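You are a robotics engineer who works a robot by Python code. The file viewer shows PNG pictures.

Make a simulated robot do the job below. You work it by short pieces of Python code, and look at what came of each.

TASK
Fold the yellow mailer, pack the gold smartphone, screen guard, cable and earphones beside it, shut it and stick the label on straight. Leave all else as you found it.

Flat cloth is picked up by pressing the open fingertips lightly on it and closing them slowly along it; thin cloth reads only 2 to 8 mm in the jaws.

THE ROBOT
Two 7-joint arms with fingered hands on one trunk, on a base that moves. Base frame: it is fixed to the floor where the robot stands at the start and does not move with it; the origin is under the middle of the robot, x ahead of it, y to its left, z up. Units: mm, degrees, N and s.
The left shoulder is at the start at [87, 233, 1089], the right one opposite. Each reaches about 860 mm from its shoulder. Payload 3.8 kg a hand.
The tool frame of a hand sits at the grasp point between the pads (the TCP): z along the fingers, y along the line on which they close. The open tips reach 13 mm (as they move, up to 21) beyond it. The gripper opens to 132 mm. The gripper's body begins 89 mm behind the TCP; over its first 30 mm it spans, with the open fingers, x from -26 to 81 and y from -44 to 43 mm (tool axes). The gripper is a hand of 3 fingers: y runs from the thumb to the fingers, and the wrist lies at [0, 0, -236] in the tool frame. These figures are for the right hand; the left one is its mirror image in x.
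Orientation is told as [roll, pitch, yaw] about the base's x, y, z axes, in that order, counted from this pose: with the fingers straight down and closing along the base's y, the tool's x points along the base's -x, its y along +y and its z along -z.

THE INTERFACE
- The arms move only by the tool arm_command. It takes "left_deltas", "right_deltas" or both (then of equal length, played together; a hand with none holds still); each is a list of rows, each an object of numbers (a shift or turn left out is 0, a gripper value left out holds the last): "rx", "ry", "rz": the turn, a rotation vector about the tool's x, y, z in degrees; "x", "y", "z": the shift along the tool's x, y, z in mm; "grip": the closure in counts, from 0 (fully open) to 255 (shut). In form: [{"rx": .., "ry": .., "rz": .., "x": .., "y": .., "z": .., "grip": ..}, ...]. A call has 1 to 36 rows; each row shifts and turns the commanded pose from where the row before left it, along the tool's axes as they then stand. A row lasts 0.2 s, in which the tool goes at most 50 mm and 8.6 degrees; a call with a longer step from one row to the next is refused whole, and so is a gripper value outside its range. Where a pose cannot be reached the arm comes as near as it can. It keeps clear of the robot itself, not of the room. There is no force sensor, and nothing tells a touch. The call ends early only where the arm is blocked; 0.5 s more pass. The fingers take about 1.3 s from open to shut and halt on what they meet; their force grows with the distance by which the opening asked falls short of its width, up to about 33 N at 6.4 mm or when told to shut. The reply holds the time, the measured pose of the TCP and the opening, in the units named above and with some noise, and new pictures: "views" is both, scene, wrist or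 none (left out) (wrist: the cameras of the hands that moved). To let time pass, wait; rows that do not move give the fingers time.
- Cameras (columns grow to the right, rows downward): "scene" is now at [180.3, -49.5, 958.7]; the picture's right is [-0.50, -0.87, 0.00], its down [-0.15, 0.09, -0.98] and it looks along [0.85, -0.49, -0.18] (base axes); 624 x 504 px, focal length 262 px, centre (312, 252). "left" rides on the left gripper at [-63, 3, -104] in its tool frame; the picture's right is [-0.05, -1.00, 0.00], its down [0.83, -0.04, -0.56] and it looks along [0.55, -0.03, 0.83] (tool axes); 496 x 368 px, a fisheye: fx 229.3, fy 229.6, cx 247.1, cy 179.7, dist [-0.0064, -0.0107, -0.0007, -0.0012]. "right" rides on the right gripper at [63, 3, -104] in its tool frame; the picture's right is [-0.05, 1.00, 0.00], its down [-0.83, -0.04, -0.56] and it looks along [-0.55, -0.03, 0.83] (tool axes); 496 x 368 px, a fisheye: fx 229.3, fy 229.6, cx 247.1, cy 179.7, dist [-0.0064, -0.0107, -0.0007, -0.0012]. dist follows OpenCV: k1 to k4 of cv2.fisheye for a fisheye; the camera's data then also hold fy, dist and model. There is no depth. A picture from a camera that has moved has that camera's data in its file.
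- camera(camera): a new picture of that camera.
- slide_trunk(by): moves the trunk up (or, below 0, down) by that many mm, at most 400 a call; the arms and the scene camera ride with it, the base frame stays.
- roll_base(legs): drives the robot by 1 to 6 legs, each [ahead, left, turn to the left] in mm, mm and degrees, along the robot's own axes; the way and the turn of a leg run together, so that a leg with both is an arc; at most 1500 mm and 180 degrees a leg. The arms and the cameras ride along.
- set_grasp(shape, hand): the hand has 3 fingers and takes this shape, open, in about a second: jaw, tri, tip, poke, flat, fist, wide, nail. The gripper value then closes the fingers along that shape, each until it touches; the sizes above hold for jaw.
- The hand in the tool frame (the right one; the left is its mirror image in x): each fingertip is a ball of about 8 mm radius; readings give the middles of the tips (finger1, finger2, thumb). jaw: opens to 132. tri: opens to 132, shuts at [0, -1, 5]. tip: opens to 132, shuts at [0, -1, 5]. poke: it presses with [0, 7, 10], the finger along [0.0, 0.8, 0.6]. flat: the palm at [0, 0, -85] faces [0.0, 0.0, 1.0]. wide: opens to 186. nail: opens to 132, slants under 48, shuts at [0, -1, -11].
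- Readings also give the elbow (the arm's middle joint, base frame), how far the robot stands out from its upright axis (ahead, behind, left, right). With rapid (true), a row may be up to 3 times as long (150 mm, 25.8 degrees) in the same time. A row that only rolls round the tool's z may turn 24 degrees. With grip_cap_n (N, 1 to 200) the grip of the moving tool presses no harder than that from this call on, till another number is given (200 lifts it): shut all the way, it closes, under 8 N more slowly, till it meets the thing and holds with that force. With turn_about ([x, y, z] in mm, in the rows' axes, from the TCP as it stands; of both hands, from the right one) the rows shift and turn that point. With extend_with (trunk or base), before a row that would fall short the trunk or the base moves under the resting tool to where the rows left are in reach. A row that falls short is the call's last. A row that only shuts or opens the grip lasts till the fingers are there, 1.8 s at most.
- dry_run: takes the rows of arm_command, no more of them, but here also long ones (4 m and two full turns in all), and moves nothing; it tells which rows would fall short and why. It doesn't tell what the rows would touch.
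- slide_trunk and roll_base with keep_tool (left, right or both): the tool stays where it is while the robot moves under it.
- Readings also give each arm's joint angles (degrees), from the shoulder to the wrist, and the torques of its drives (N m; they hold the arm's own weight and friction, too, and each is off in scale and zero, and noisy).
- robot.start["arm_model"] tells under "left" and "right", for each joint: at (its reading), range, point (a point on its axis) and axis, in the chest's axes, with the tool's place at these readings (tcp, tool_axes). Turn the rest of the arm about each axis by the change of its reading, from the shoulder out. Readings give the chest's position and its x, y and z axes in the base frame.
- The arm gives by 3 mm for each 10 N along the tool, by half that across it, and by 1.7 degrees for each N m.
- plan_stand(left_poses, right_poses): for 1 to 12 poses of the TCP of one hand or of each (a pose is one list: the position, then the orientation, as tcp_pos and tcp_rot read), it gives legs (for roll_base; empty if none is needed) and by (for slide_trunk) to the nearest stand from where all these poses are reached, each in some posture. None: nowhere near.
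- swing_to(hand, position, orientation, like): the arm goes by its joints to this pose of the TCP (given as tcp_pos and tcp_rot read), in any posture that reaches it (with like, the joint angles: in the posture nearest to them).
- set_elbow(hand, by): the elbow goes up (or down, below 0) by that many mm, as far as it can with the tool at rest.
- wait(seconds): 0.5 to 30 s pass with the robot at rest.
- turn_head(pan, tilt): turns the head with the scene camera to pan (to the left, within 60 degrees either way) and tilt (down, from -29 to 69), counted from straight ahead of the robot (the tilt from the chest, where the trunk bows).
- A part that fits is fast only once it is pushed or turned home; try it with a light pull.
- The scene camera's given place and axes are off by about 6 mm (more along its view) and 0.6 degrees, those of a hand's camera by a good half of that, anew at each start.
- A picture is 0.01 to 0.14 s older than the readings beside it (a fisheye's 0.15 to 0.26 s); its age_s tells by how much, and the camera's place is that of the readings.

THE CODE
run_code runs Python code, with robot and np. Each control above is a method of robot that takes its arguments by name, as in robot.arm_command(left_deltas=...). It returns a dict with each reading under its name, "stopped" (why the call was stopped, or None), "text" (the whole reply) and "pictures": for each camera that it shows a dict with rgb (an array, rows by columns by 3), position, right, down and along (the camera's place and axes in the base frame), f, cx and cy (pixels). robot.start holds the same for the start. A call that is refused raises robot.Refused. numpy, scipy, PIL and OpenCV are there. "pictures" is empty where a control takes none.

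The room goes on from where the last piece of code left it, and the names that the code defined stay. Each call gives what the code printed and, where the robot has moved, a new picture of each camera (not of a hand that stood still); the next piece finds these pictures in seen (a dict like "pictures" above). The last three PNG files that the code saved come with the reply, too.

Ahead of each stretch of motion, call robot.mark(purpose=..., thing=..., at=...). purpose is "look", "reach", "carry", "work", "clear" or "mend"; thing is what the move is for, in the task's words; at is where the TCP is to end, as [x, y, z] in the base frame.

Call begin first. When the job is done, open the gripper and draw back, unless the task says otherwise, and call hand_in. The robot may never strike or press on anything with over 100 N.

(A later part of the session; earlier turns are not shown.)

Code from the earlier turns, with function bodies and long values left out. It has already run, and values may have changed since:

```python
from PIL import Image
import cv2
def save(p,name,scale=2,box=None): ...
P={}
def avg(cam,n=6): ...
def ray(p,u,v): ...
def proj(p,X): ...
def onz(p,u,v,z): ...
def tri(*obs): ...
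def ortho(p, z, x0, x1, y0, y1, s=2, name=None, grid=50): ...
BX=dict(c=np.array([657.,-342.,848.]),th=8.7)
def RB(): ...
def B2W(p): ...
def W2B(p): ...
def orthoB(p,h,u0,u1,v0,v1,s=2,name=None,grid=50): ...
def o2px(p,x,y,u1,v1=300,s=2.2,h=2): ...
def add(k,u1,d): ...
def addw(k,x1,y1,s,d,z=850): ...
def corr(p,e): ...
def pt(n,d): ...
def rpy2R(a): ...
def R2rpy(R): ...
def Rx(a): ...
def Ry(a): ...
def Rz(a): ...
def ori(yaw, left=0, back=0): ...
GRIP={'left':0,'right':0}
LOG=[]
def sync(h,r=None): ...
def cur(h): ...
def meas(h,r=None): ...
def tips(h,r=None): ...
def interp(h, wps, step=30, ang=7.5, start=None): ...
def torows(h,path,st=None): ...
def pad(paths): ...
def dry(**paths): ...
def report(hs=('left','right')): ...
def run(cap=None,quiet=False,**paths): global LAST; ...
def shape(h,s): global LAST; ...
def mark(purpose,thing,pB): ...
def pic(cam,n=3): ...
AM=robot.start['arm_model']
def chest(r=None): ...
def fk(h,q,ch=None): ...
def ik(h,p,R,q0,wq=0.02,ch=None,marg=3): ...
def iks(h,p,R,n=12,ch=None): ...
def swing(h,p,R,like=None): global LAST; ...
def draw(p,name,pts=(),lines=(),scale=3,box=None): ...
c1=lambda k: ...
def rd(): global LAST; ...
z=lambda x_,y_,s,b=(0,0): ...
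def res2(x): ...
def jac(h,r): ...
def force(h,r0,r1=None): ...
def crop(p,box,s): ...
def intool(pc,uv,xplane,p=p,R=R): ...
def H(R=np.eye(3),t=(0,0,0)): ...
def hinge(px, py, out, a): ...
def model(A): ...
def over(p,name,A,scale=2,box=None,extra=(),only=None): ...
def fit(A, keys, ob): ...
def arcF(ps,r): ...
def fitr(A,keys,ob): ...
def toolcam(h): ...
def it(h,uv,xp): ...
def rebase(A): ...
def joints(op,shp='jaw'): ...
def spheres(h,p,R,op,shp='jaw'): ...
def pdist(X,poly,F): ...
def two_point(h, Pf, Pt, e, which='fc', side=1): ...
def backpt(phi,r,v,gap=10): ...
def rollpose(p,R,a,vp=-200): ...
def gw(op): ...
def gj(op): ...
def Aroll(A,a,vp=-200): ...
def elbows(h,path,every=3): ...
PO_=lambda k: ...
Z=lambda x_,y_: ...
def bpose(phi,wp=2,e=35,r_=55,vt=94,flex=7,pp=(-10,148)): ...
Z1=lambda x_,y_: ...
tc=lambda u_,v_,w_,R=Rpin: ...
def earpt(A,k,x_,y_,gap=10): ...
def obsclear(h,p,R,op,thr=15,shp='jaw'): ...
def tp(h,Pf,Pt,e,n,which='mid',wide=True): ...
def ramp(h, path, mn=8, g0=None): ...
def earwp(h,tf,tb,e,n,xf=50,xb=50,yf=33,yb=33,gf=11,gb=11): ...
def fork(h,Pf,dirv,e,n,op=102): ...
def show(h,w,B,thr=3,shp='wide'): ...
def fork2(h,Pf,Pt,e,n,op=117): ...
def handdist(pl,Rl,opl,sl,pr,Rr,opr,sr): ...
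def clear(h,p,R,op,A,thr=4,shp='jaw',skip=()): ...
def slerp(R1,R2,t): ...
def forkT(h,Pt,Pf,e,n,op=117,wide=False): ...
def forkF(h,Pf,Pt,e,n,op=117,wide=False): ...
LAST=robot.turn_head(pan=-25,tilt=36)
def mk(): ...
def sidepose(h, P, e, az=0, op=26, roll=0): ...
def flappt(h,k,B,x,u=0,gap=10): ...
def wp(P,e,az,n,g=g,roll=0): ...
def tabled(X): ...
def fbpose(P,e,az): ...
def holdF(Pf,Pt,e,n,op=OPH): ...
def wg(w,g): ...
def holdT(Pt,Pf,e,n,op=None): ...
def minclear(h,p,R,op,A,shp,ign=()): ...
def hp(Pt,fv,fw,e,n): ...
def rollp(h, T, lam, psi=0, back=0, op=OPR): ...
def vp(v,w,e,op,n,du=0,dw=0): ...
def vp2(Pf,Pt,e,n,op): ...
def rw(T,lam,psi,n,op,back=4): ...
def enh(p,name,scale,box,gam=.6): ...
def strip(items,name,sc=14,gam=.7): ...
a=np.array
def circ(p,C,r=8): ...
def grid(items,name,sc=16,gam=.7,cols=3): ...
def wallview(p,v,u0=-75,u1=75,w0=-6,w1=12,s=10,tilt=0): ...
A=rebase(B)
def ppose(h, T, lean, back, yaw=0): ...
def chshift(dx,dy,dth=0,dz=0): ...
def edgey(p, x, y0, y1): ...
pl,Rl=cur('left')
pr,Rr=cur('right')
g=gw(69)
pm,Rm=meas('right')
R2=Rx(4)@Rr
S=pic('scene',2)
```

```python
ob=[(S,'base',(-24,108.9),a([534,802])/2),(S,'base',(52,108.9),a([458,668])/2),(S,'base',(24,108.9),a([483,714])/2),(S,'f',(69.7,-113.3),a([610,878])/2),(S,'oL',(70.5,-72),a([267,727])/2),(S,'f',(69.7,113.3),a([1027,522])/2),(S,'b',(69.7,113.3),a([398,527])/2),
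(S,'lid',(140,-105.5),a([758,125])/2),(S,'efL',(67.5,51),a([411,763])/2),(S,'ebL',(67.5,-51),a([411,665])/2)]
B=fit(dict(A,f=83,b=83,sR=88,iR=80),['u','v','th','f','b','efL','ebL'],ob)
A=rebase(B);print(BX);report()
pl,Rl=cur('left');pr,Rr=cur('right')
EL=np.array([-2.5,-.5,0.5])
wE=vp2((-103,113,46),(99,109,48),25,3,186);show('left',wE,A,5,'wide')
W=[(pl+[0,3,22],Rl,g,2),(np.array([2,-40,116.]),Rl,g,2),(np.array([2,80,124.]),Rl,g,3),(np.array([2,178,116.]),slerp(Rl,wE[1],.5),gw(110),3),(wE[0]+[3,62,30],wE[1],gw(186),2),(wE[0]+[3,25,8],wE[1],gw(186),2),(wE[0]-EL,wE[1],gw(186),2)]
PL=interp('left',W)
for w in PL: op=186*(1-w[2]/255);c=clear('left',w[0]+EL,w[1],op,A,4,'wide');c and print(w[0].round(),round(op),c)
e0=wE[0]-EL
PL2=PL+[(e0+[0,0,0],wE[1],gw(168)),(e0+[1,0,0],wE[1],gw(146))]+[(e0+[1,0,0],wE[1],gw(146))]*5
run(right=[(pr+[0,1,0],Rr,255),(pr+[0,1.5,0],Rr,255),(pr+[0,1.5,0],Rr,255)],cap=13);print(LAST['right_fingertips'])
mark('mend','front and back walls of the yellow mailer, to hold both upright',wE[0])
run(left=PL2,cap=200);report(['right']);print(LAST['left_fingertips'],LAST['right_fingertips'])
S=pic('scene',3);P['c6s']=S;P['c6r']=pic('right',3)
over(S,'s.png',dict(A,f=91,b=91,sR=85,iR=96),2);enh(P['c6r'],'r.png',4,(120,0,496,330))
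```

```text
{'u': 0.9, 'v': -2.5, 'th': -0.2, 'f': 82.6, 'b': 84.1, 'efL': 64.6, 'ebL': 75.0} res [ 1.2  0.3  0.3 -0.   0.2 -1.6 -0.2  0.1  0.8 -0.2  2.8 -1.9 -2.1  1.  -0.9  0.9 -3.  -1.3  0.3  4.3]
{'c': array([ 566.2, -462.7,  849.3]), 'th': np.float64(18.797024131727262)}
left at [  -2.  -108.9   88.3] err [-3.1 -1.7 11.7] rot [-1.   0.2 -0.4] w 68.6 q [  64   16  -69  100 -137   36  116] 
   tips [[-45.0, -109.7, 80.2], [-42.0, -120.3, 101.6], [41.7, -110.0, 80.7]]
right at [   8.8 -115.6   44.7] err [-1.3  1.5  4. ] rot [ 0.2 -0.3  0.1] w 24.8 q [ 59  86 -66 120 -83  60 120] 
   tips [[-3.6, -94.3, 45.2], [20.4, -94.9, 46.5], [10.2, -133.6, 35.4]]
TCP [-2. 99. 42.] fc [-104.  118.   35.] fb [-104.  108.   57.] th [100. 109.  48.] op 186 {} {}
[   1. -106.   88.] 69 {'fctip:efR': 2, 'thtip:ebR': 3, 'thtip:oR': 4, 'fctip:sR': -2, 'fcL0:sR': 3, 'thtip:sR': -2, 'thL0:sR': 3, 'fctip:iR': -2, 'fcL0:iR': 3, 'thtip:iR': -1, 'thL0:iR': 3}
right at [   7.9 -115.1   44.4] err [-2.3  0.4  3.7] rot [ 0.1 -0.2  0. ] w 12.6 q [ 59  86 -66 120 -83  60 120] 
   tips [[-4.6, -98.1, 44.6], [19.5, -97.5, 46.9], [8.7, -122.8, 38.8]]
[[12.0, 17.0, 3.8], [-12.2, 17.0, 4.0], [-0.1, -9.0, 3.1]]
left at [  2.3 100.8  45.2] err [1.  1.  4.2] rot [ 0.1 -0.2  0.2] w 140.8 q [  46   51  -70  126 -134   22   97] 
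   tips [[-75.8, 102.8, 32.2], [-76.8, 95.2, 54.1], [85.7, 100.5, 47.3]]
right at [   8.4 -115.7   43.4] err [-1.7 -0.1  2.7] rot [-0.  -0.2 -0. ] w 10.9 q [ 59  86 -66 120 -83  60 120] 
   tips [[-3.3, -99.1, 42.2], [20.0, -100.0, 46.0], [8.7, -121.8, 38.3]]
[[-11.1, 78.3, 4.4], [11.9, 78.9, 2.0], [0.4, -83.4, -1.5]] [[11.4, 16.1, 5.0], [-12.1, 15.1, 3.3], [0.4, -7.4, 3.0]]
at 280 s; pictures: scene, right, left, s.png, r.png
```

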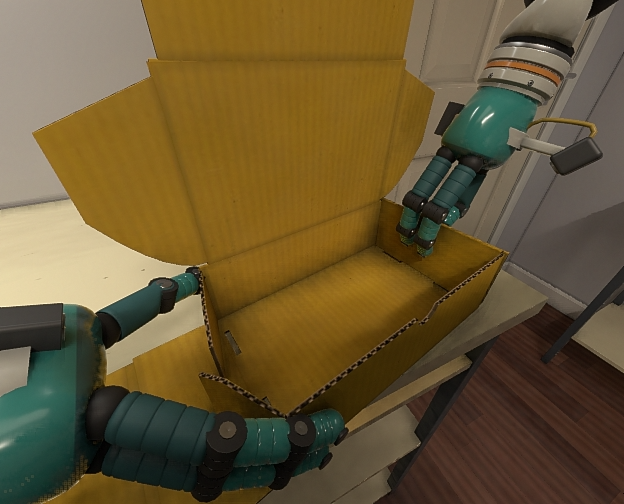

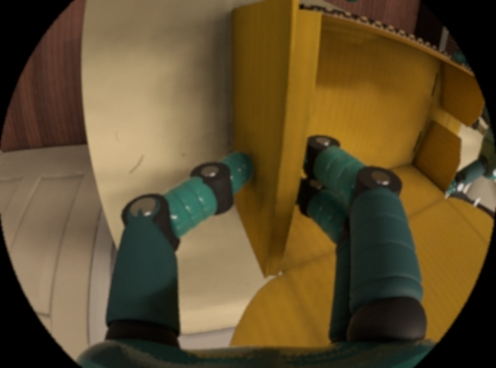

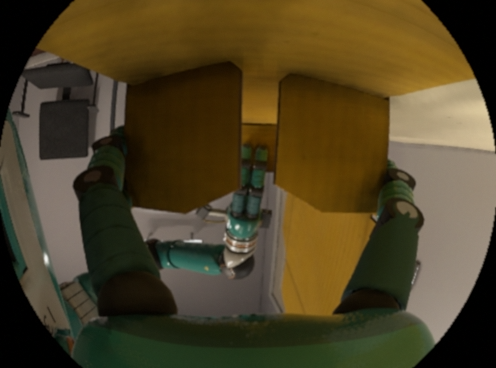

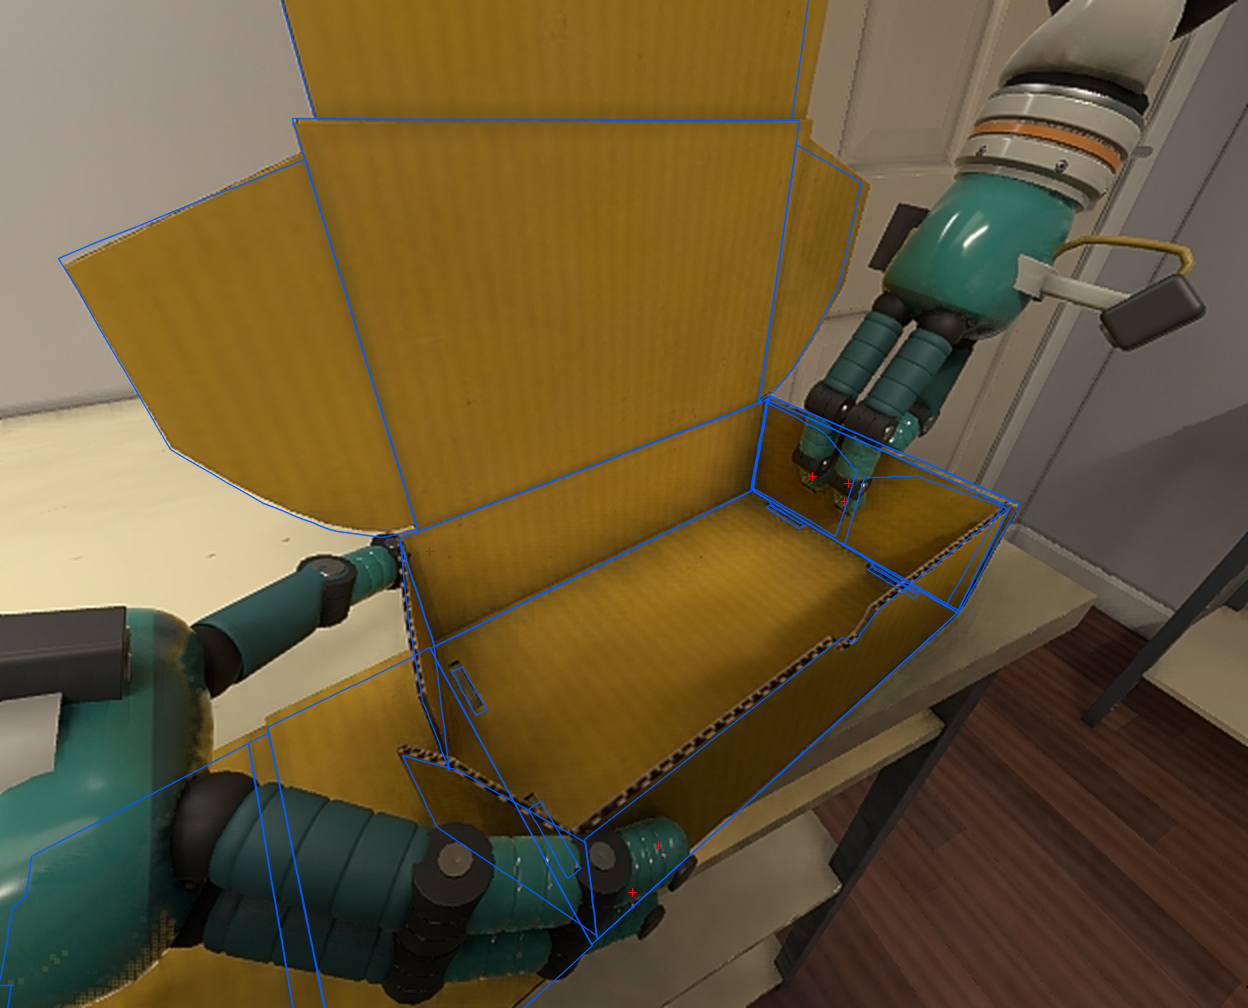

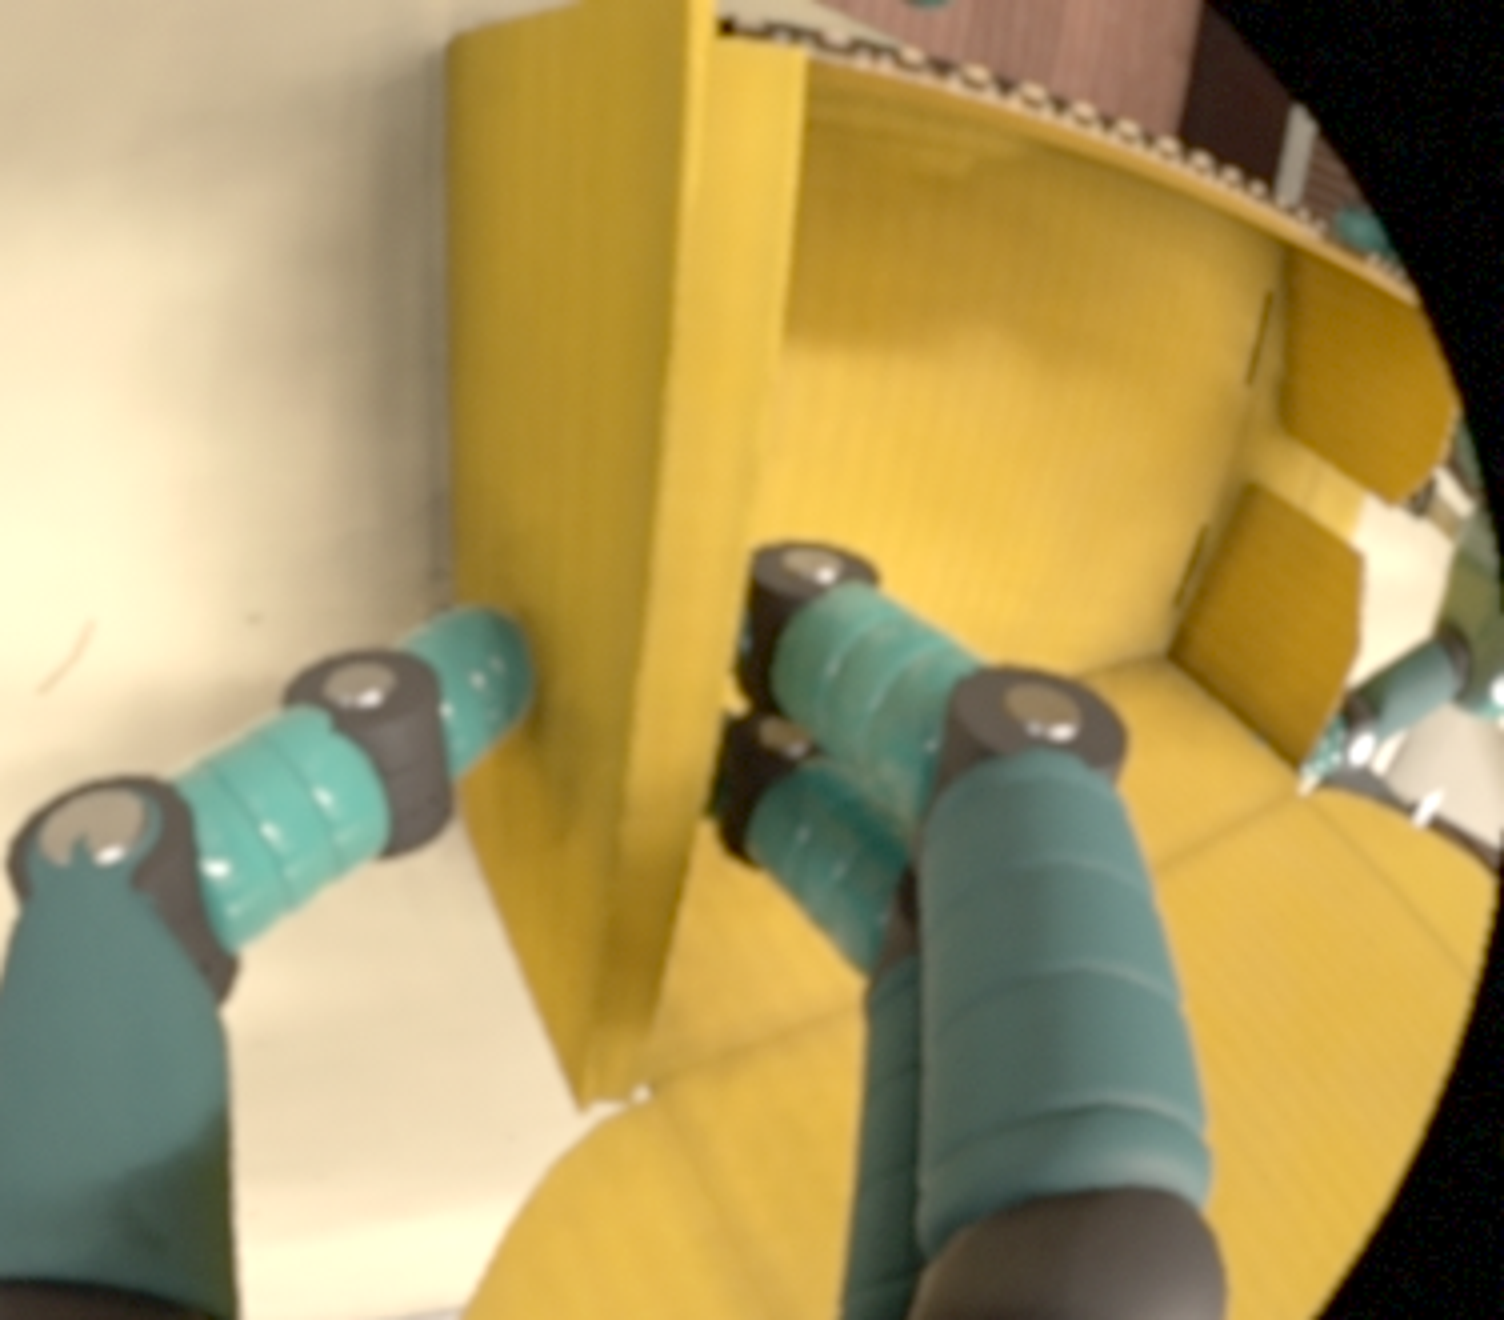

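```python
pl,Rl=cur('left');pr,Rr=cur('right');pm,Rm=meas('right');rr0=LAST
C=np.array([8.4,-111.,41.])+(pr-pm)
def rolled(ang,dw): return (C+Rx(-ang)@(pr-C)+[0,0,dw],Rx(-ang)@Rr,255)
R_=[(pr,Rr,255),(pr+[0,0,-2],Rr,255),rolled(5,-7),rolled(10,-13),rolled(15,-19),rolled(20,-24),rolled(20,-26),rolled(20,-26)]
dry(right=R_);elbows('right',R_,7)
mark('work','tabs of the right inner wall',pm+[0,0,-12])
run(left=[(pl+[0,0,-4],Rl,GRIP['left'])],right=R_,cap=200);print(force('right',rr0).round(1),LAST['right_fingertips'])
S=pic('scene',5);P['c7s']=S;P['c7r']=pic('right',4);P['c7l']=pic('left',4)
enh(P['c7r'],'r.png',4,(120,0,496,340))
grid([(P[k],(375,240,465,305)) for k in('c6s','c7s')]+[(P[k],(470,228,560,293)) for k in('c6s','c7s')],'s.png',8,cols=2)
```

```text
every row is in reach
right fingertips at the last pose, as now bent (base frame): [[594.0, -557.0, 864.0], [616.0, -549.0, 866.0], [613.0, -574.0, 867.0]]
0 [ 59  85 -66 119 -83  60 120] 0.0 elbow [-255. -337.  348.] wrist [ -11. -186.  265.]
7 [  65   75  -72  125 -107   76  142] 0.0 elbow [-203. -320.  326.] wrist [ -11. -104.  251.]
left at [  0.2 101.1  40.9] err [-1.1  1.3  3.9] rot [ 0.1 -0.2  0.1] w 145.6 q [  46   51  -70  125 -134   21   96] 
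   tips [[-77.3, 105.0, 27.5], [-80.2, 96.0, 50.5], [85.9, 101.6, 42.6]]
right at [   9.5 -114.5   38. ] err [-0.7 -0.1 21.9] rot [ 0.  -1.1  0.1] w 14.6 q [  66   77  -70  127 -105   76  142] 
   tips [[-3.4, -102.4, 34.1], [21.9, -101.8, 37.2], [10.2, -121.2, 36.9]]
[-10.   -3.   48.7] [[12.5, 13.0, 2.0], [-13.0, 12.1, 1.6], [-0.2, -6.6, 1.5]]
at 282 s; pictures: scene, right, left, r.png, s.png
```

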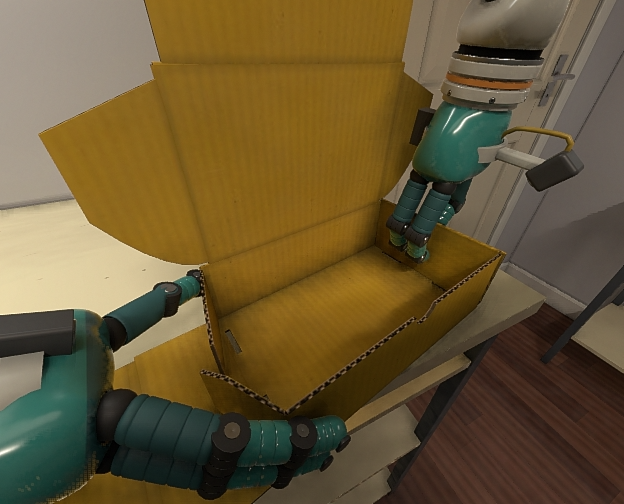

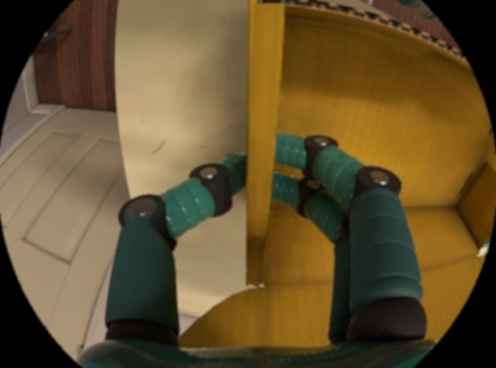

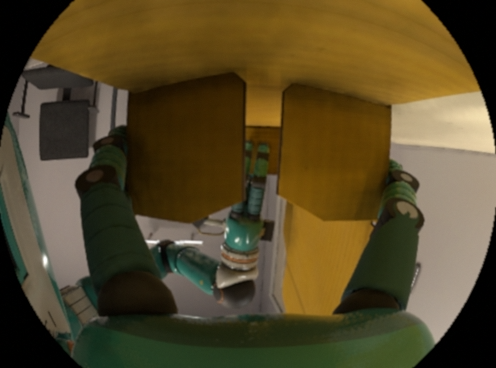

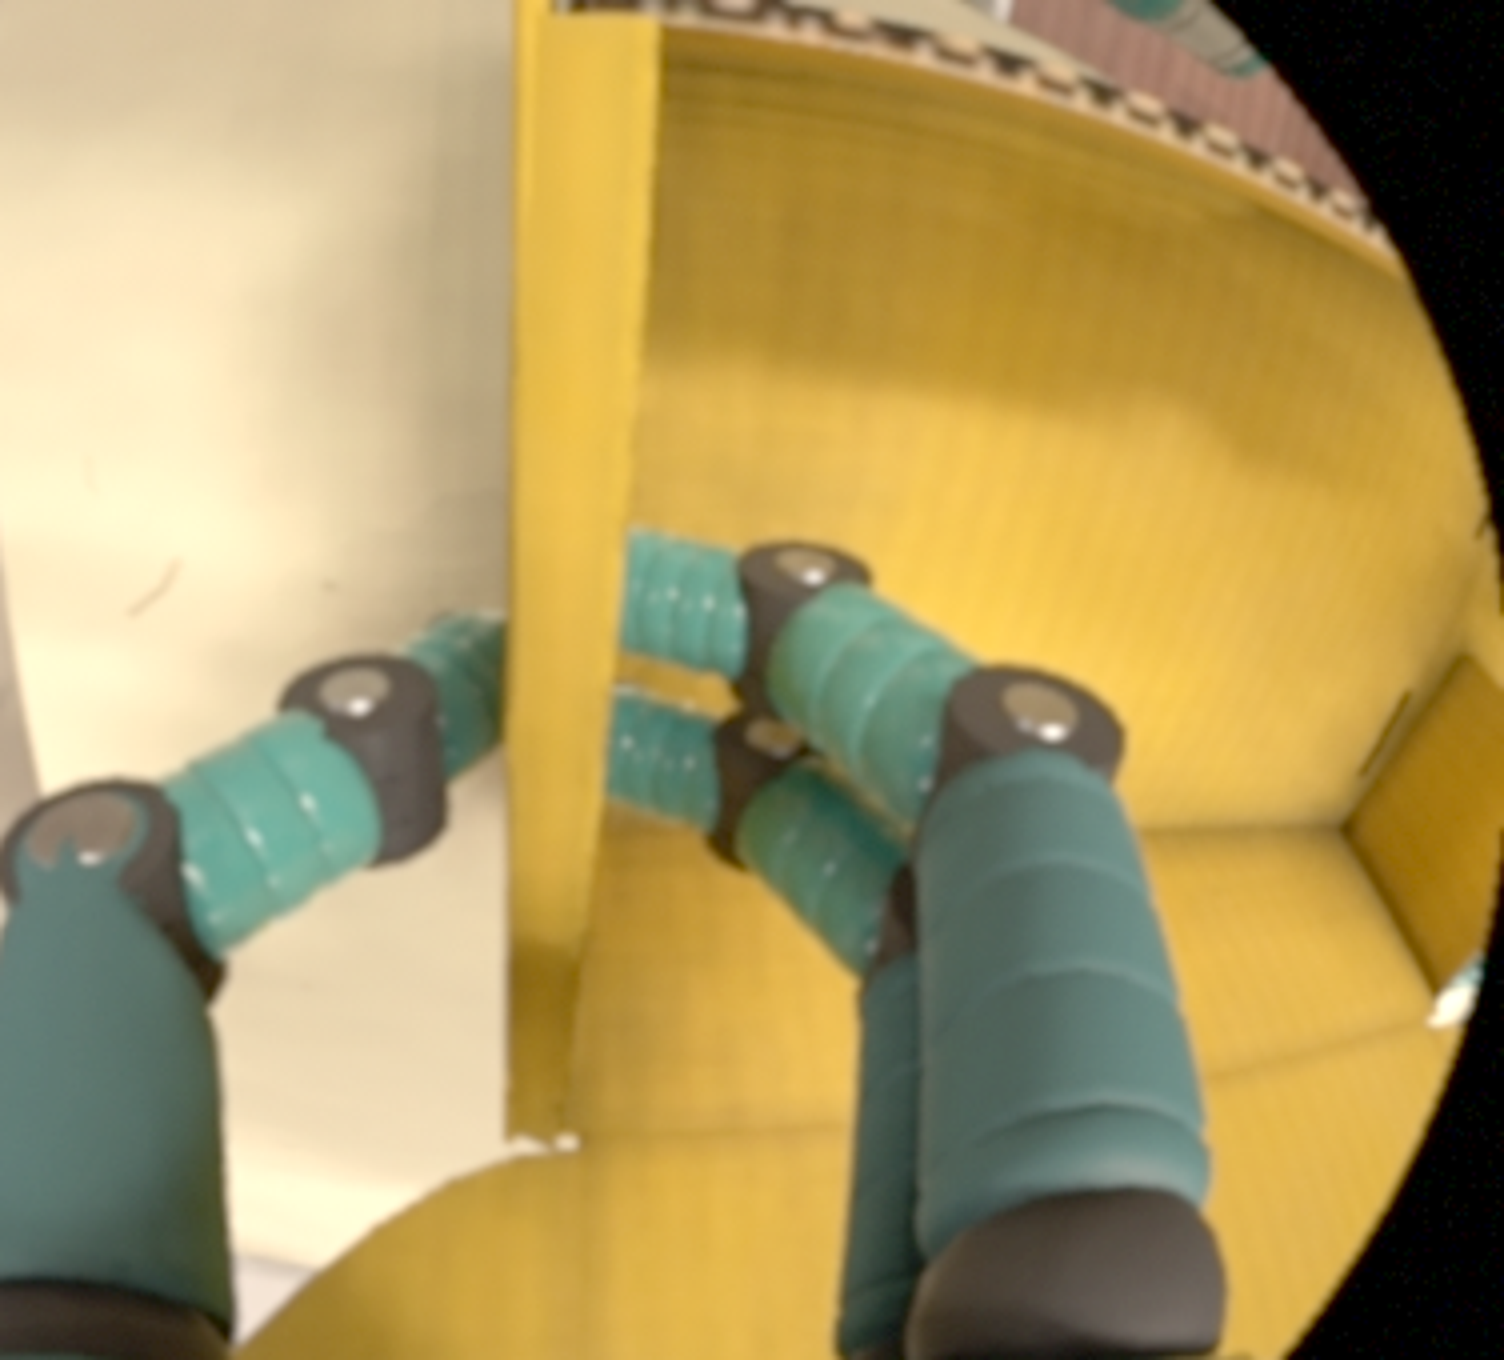

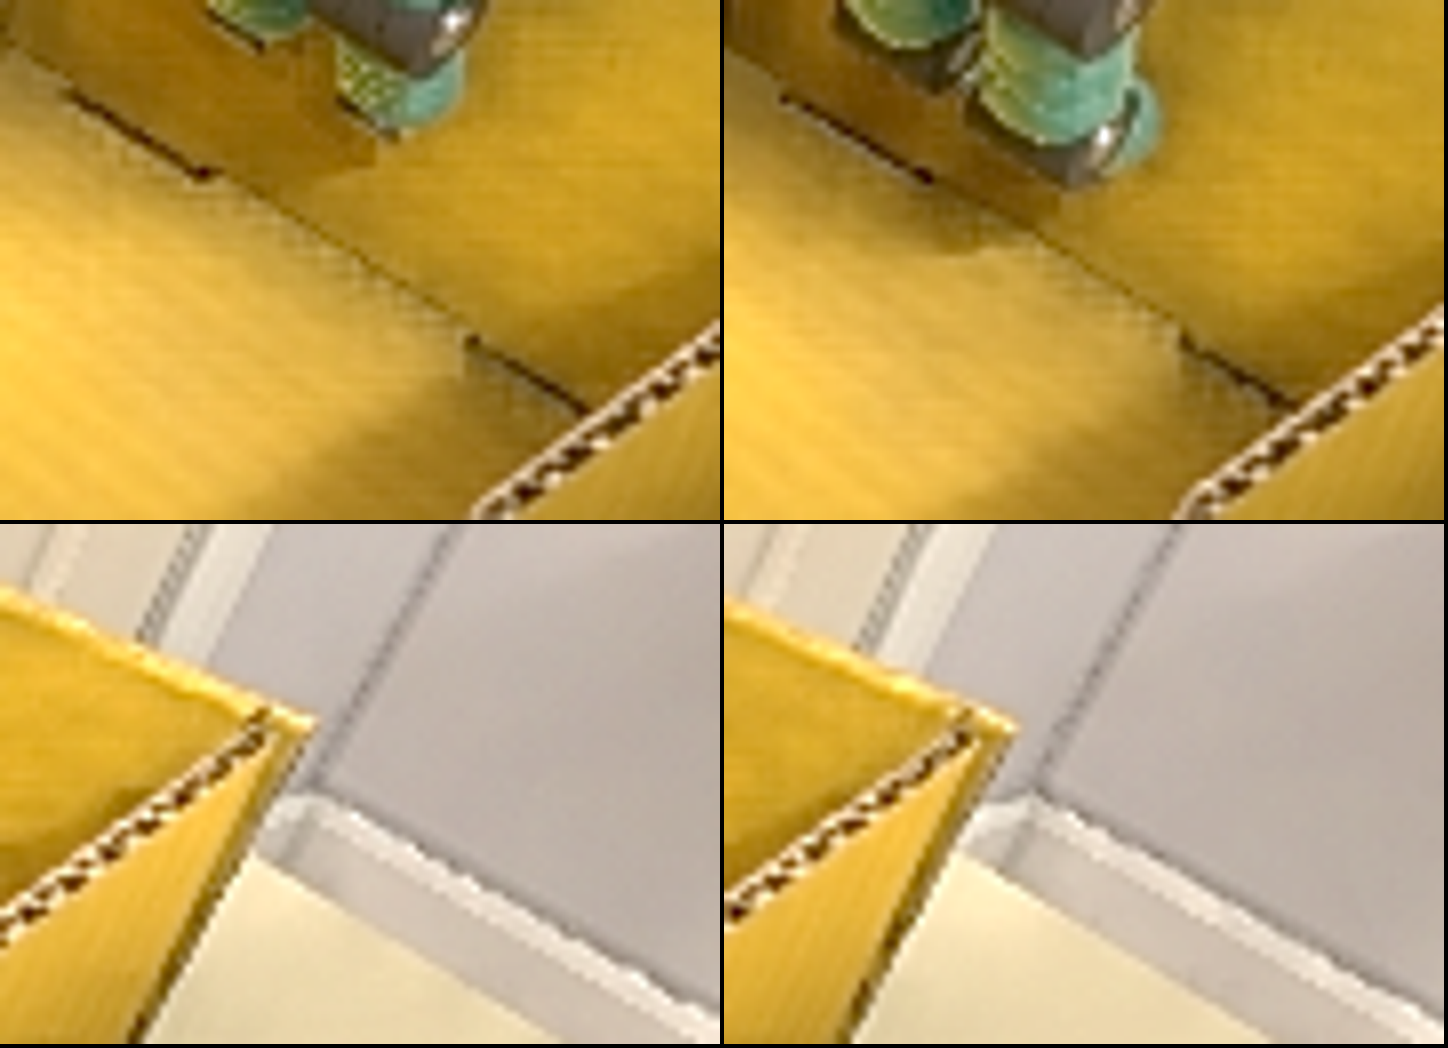

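```python
def endview(p,u=69,v0=-135,v1=-90,w0=62,w1=86,s=16):
    vs=np.arange(v0,v1,1/s);ws=np.arange(w1,w0,-1/s);V,Wz=np.meshgrid(vs,ws)
    uv=proj(p,B2W(np.stack([np.full_like(V,u),V,Wz],-1))).astype('float32')
    im=cv2.remap(np.ascontiguousarray(p['rgb']).astype('float32'),uv[...,0],uv[...,1],cv2.INTER_CUBIC)
    return np.pad(((im/np.percentile(im,99)).clip(0,1)**.9*255).astype('uint8'),((0,4),(0,4),(0,0)))
P['c7r']=pic('right',10)
ims=[endview(P['c6r'],66),endview(P['c7r'],66),endview(P['c0r'],66,v0=-133,v1=-88),endview(P['b7r'],66,v0=-133,v1=-88)]
Image.fromarray(np.vstack([np.hstack(ims[:2]),np.hstack(ims[2:])])).save('r.png')
grid([(P['c7r'],(235,270,285,305)),(P['c7r'],(240,0,290,35))],'r2.png',14,gam=.9,cols=2)
print(W2B(P['c7r']['position']))
```

```text
[ -67.3 -114.   132.5]
at 282 s; pictures: r.png, r2.png
```

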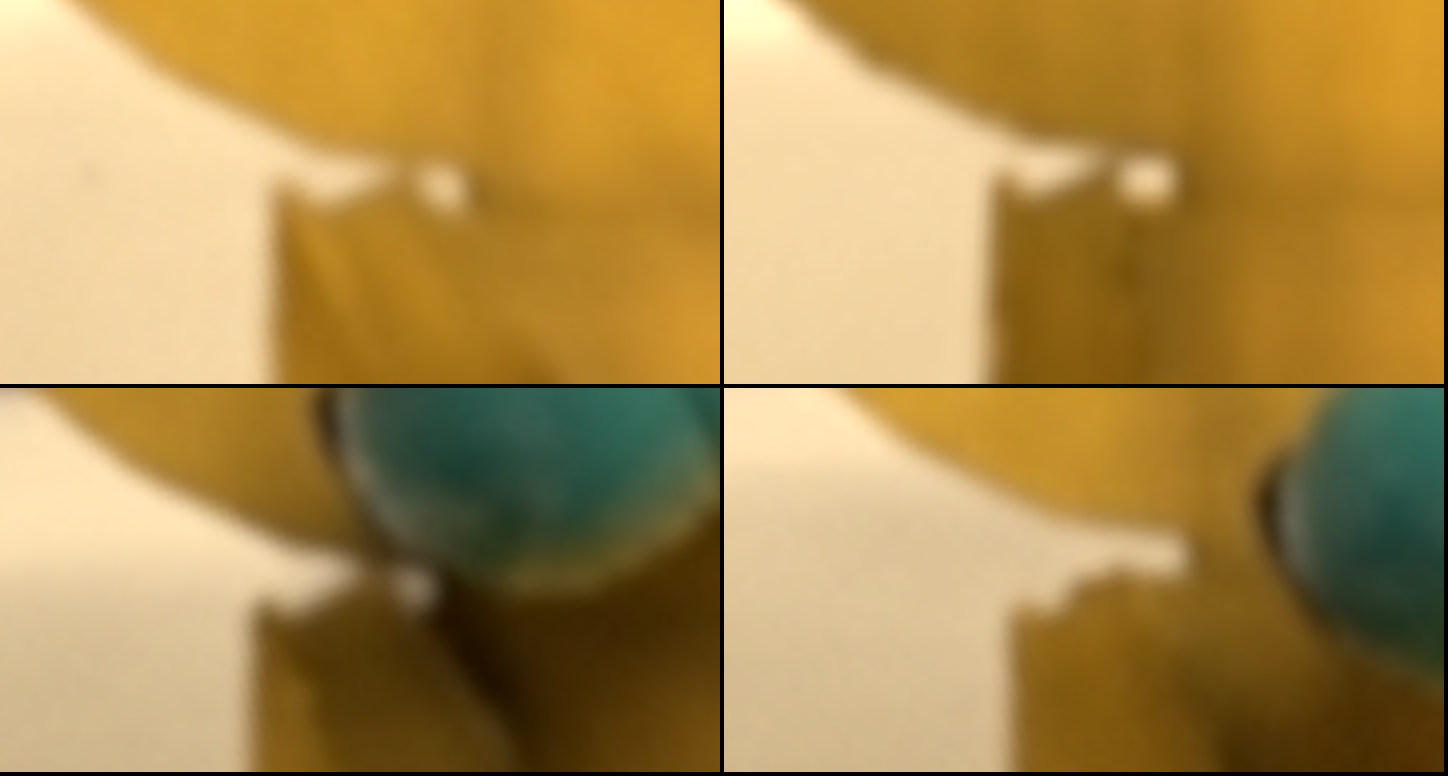

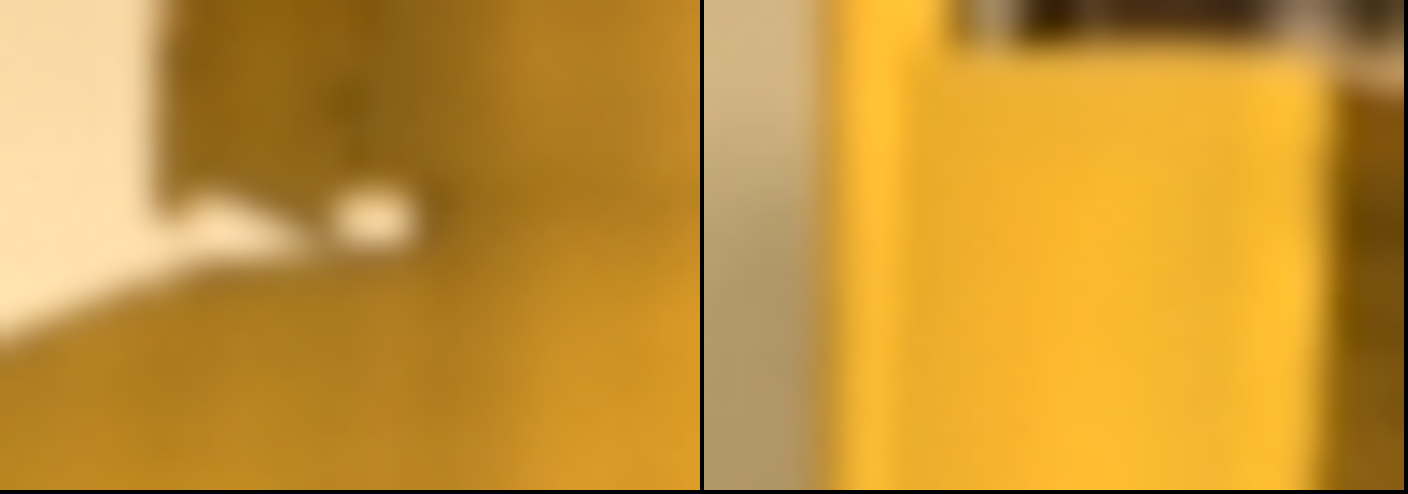

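```python
seq=[(0,4),(0,16),(-2,28),(-4,38),(-6,46),(-8,53)]
rg=np.array(AM['right']['range'])
res=[]
for dx in(-120,-160,-200):
  for dy in(0,60,120):
    for dth in(0,-12):
      ch=chshift(dx,dy,dth);q=np.array(LAST['right_joint angles']);mg=99;em=0
      for lean,back in seq:
        p,R=ppose('right',(31,-112,36),lean,back);q,e=ik('right',p,R,q,ch=ch,marg=8);em=max(em,e)
      ql=np.array(LAST['left_joint angles'])
      for t in(.33,.66,1): ql,el=ik('left',*meas('left'),ql,ch=chshift(dx*t,dy*t,dth*t))
      print(dx,dy,dth,round(em,1),q.round().astype(int),fk('right',q,ch)[2][3].round(),'| left',ql.round().astype(int),round(el,1),B2W(fk('left',ql,ch)[2][3]).round())
```

```text
-120 0 0 12.7 [  20   51  -22  121 -156   62  121] [-413. -248.  134.] | left [  83   48 -105  102 -121  -10  107] 0.0 [ 351.   50. 1164.]
-120 0 -12 7.8 [  39   48  -42  112 -156   58  126] [-419. -241.  159.] | left [  61   63  -82  113 -120    2   97] 0.0 [ 359.   85. 1117.]
-120 60 0 0.2 [  13   55  -17  120 -156   55  119] [-437. -201.  145.] | left [ 64  39 -77  98 -93  14  65] 0.1 [ 326.   89. 1064.]
-120 60 -12 0.0 [  44   60  -52  111 -156   46  135] [-429. -219.  216.] | left [  55   51  -71  109 -124   14   97] 0.0 [ 361.  106. 1063.]
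-120 120 0 0.0 [  19   78  -33  116 -156   37  140] [-429. -195.  260.] | left [  72   30  -84   92 -109    9   88] 0.0 [ 352.   97. 1081.]
-120 120 -12 0.0 [  43   67  -52  106 -149   36  131] [-441. -174.  241.] | left [  55   41  -67  103 -129   20   99] 0.0 [ 368.  115. 1033.]
-160 0 0 8.9 [  29   54  -31  114 -156   58  127] [-414. -250.  162.] | left [ 54  41 -60  92 -75  29  39] 0.0 [ 258.   46. 1030.]
-160 0 -12 3.6 [  48   47  -50  104 -156   53  130] [-423. -235.  182.] | left [  75   61  -99  104 -123   -9  107] 0.0 [ 352.   53. 1161.]
-160 60 0 0.1 [  27   65  -34  112 -156   48  133] [-429. -221.  204.] | left [ 60  34 -67  88 -80  24  48] 0.0 [ 283.   67. 1039.]
-160 60 -12 0.0 [  51   57  -57  102 -153   43  135] [-433. -206.  225.] | left [ 61  51 -76 101 -94   9  70] 0.1 [ 340.   90. 1085.]
-160 120 0 0.0 [  33   78  -47  108 -155   34  143] [-428. -187.  275.] | left [ 64  26 -70  82 -86  21  55] 0.0 [ 298.   78. 1041.]
-160 120 -12 0.0 [  47   62  -52   97 -144   36  124] [-447. -157.  233.] | left [  66   42  -78   95 -115   10   93] 0.0 [ 356.  100. 1079.]
-200 0 0 4.6 [  38   55  -39  106 -156   54  132] [-419. -243.  184.] | left [  92   38 -117   82 -131  -26  128] 0.0 [ 303.  -14. 1190.]
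-200 0 -12 0.1 [  58   47  -61   95 -155   47  137] [-425. -226.  217.] | left [ 46  51 -52  94 -73  27  39] 0.0 [ 263.   50. 1037.]
-200 60 0 0.0 [  43   69  -53  104 -156   42  144] [-422. -219.  250.] | left [ 59  28 -59  77 -75  32  37] 0.0 [ 247.   36. 1025.]
-200 60 -12 0.1 [  54   52  -56   92 -149   41  128] [-442. -184.  220.] | left [  83   49 -104   91 -121  -12  114] 0.0 [ 342.   43. 1166.]
-200 120 0 0.0 [  38   73  -48  100 -148   33  135] [-438. -170.  259.] | left [ 62  20 -61  71 -79  30  41] 0.0 [ 258.   47. 1027.]
-200 120 -12 1.0 [  51   56  -52   88 -139   35  117] [-453. -137.  225.] | left [ 60  37 -65  85 -87  19  58] 0.1 [ 306.   82. 1046.]
at 282 s; pictures: none, as the robot has not moved
```

```python
pr,Rr=cur('right')
mark('mend','right inner wall of the yellow mailer',meas('right')[0])
run(right=[(pr+[0,0,9],Rr,255),(pr+[0,0,18],Rr,255)],cap=14);report(['left'])
r=robot.roll_base(legs=[[-130,100,-6]],keep_tool='both');LAST=r;LOG.append(r);print(r['stopped'],r['robot x, y, heading'],r['left_elbow'],r['right_elbow'])
report();print(LAST['left_fingertips'],LAST['right_fingertips'])
S=pic('scene',2);P['c8s']=S;over(S,'s.png',dict(A,f=91,b=91,sR=72,iR=109),2)
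```

```text
right at [   8.7 -113.5   39.9] err [-1.4  0.9  5.8] rot [-0.1 -0.6  0. ] w 11.6 q [  67   77  -70  127 -104   77  142] 
   tips [[-3.9, -100.3, 34.4], [21.0, -101.3, 37.4], [10.1, -121.5, 37.9]]
left at [  2.6 100.7  41. ] err [1.3 0.9 4. ] rot [ 0.2 -0.2  0.1] w 145.6 q [  46   51  -70  126 -134   22   97] 
   tips [[-74.9, 104.6, 27.6], [-79.2, 94.9, 50.1], [87.9, 100.7, 43.2]]
None [79.2, -262.3, 1.2] [358.9, 105.8, 1064.0] [335.4, -720.3, 1172.8]
left at [  1.9 102.5  41.9] err [0.6 2.8 4.9] rot [ 0.1 -0.1 -0.1] w 145.7 q [  64   38  -77   98 -119   14   94] 
   tips [[-75.7, 106.7, 28.6], [-80.0, 97.0, 51.2], [87.2, 102.2, 43.9]]
right at [  11.1 -112.7   42.5] err [1.  1.8 8.4] rot [-0.1 -0.6  0. ] w 9.2 q [ 72  65 -69  86 -97  77 107] 
   tips [[-1.5, -99.3, 36.6], [23.3, -99.1, 39.5], [12.5, -120.6, 40.5]]
[[-12.3, 77.8, 3.0], [12.3, 81.6, 2.3], [0.3, -85.3, -1.9]] [[12.4, 14.3, 4.0], [-12.5, 13.1, 3.6], [-0.7, -7.9, 2.5]]
at 287 s; pictures: scene, right, s.png
```

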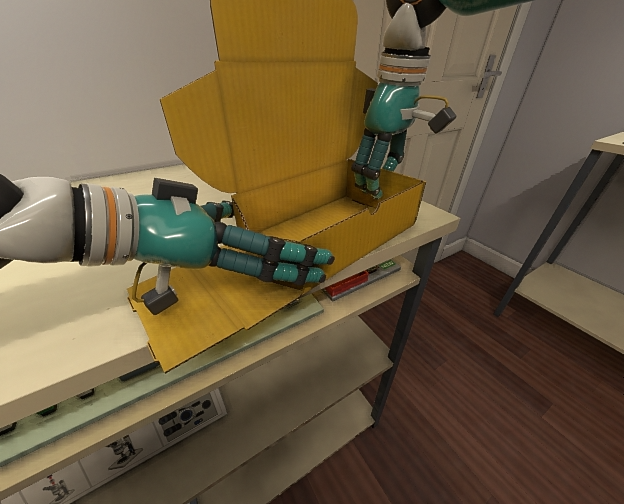

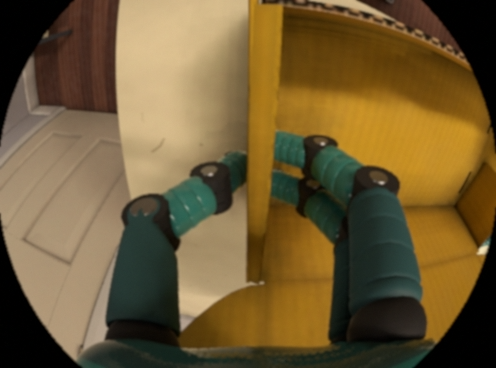

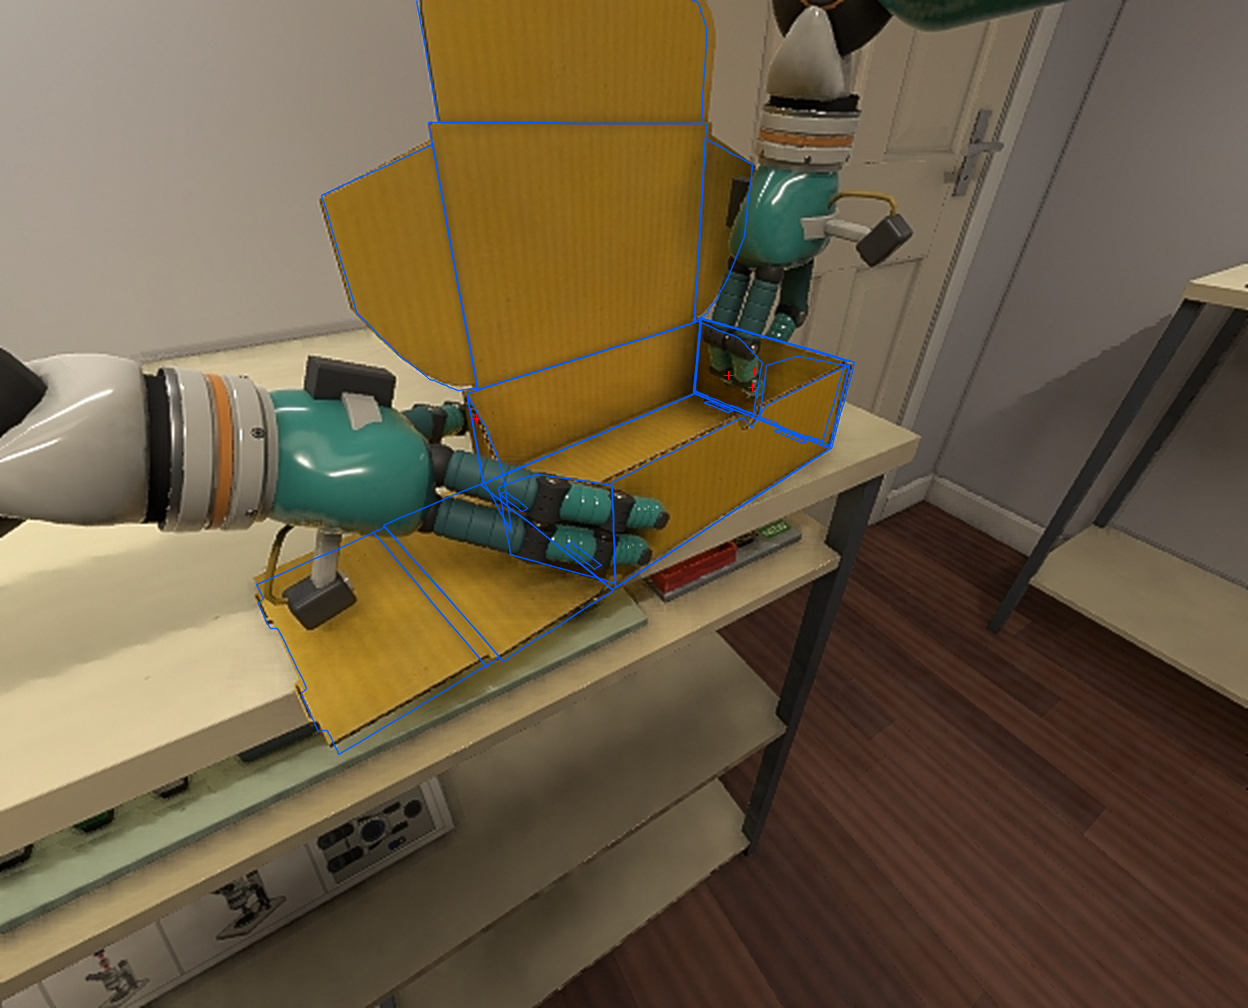

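```python
sync('left');sync('right')
def toolview(p,h,y=0,x0=-90,x1=60,z0=-150,z1=20,s=6):
    pm,Rm=meas(h);xs=np.arange(x1,x0,-1/s);zs=np.arange(z0,z1,1/s);Zz,Xx=np.meshgrid(zs,xs)
    uv=proj(p,B2W(np.stack([Xx,np.full_like(Xx,y),Zz],-1)@Rm.T+pm)).astype('float32')
    im=cv2.remap(np.ascontiguousarray(p['rgb']).astype('float32'),uv[...,0],uv[...,1],cv2.INTER_CUBIC)
    im=((im/255).clip(0,1)**.6*255).astype('uint8')
    for x in range(x0//10*10+10,x1,10):
        for z_ in range(z0//10*10+10,z1,10): cv2.circle(im,(int((z_-z0)*s),int((x1-x)*s)),1,(255,0,0),-1)
        cv2.putText(im,str(x),(0,int((x1-x)*s)),0,.4,(255,0,0),1)
    for z_ in range(z0//10*10+10,z1,10): cv2.putText(im,str(z_),(int((z_-z0)*s)-10,12),0,.4,(255,0,0),1)
    print('view dir in tool',(Rm.T@(pm-90*Rm[:,2]-W2B(p['position']))).round());return im
S=pic('scene',5)
Image.fromarray(toolview(S,'left')).save('l.png')
```

```text
view dir in tool [ -94. -233.  112.]
at 287 s; pictures: l.png
```

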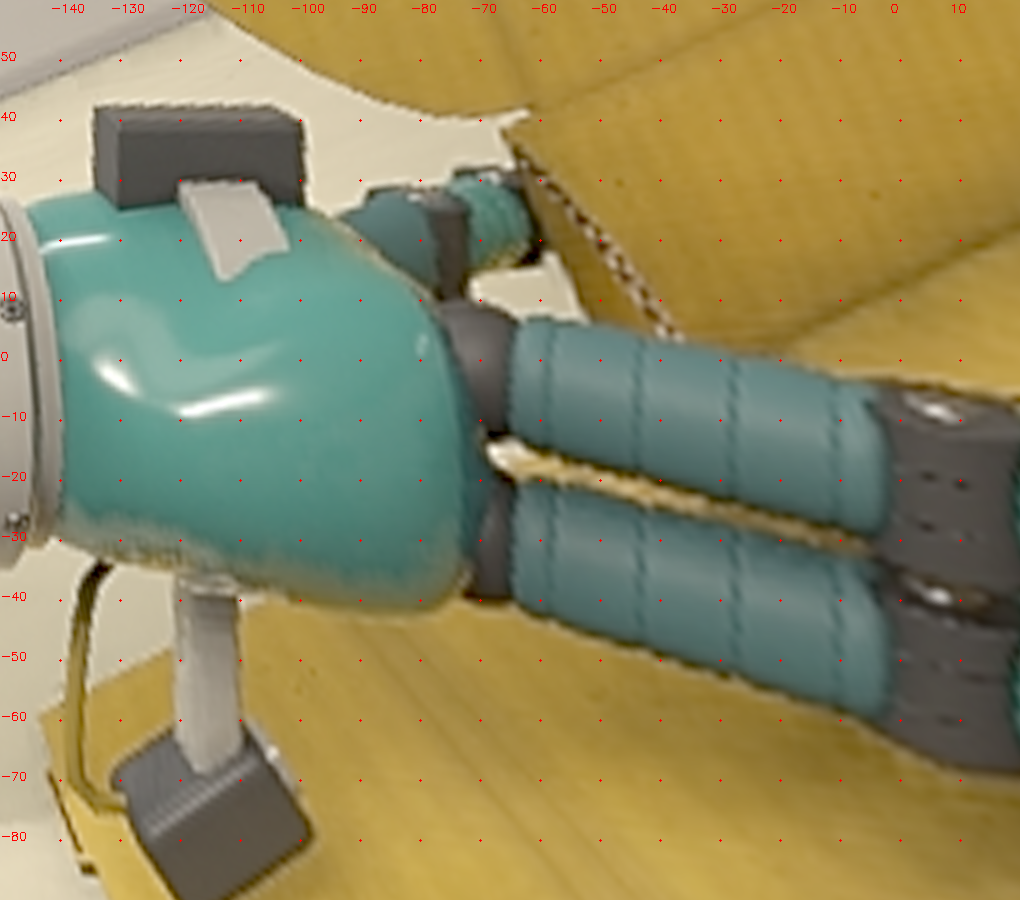

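```python
pm,Rm=meas('right');pl,Rl=cur('left')
W=[]
for T,lean,back,op in[((14,-107,38.5),-1,6,20),((19,-103.5,38),-2,12,26),((25,-103,37),-3,19,26),((31,-103,37),-4,26,26),((36,-103,37),-5,33,26),((39,-103,37),-6,39,26),((40,-103,37),-7,45,26)]:
    p,R=ppose('right',T,lean,back);W.append((p,R,gj(op),1))
R_=interp('right',W);dry(right=R_);elbows('right',R_,2)
print(clear('right',R_[-1][0],R_[-1][1],26,dict(A,f=91,b=91,sR=65,iR=92,u=2,v=1),8))
```

```text
every row is in reach
right fingertips at the last pose, as now bent (base frame): [[625.0, -538.0, 880.0], [640.0, -532.0, 897.0], [639.0, -556.0, 892.0]]
0 [ 72  64 -69  86 -96  76 110] 0.0 elbow [-299. -172.  321.] wrist [ -11. -103.  277.]
2 [  67   70  -67   97 -106   64  118] 0.0 elbow [-331. -186.  319.] wrist [-53. -91. 263.]
4 [  60   73  -65  106 -123   52  128] 0.0 elbow [-363. -196.  309.] wrist [-95. -86. 237.]
6 [  50   75  -61  111 -142   43  138] 0.0 elbow [-391. -200.  288.] wrist [-130.  -82.  205.]
{'cam:f': 1, 'thtip:ebR': 1, 'thL0:ebR': 4, 'thtip:oR': -1, 'thL0:oR': 2, 'thL1:oR': 8, 'fctip:iR': -7, 'fcL0:iR': -2, 'fbtip:iR': 2, 'fbL0:iR': 7, 'cam:iR': 6}
at 287 s; pictures: scene
```

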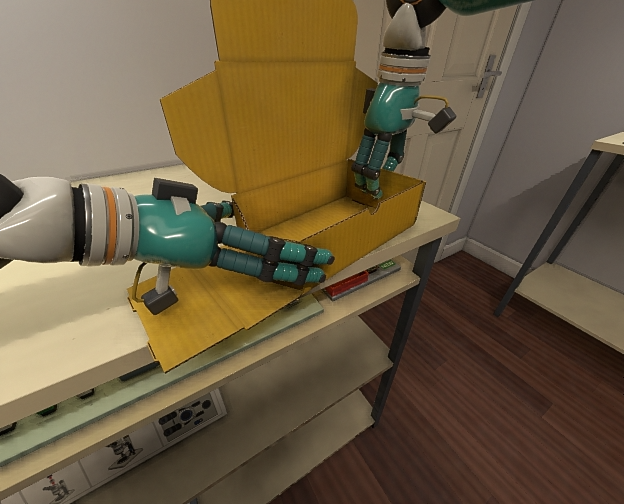

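```python
R_=[(w[0]-[min(2,.4*i),0,0],w[1],w[2]) for i,w in enumerate(R_)]
mark('mend','right inner wall of the yellow mailer',R_[-1][0])
run(right=R_,left=[(pl+[0,0,-2],Rl,GRIP['left'])],cap=200);print(LAST['right_fingertips'])
S=pic('scene',3);P['c9s']=S;P['c9r']=pic('right',3);P['c9l']=pic('left',3)
over(S,'s.png',dict(A,f=91,b=91,sR=65,iR=92,u=2,v=1),5,(290,110,520,310),only=['f','oR','sR','iR','b','base']);enh(P['c9r'],'r.png',3,(0,0,496,368));enh(P['c9l'],'l.png',8,(200,110,330,280))
```

```text
right at [  35.8 -108.3   45.3] err [ 0.3 -5.6  5.8] rot [-0.4 -0.8 -0.1] w 19.9 q [  51   76  -61  111 -143   42  140] 
   tips [[28.8, -100.7, 35.3], [45.5, -98.8, 52.5], [36.3, -119.7, 46.5]]
left at [  1.3 104.8  43.8] err [-0.6  2.3  3.9] rot [-0.2 -0.4  0.3] w 143.7 q [  64   39  -76   99 -119   14   94] 
   tips [[-77.0, 108.4, 30.3], [-81.5, 100.1, 52.8], [86.6, 105.0, 46.4]]
[[11.3, 8.8, 1.2], [-12.7, 8.5, 1.1], [-0.2, -11.5, 0.6]]
at 289 s; pictures: scene, right, s.png, r.png, l.png
```

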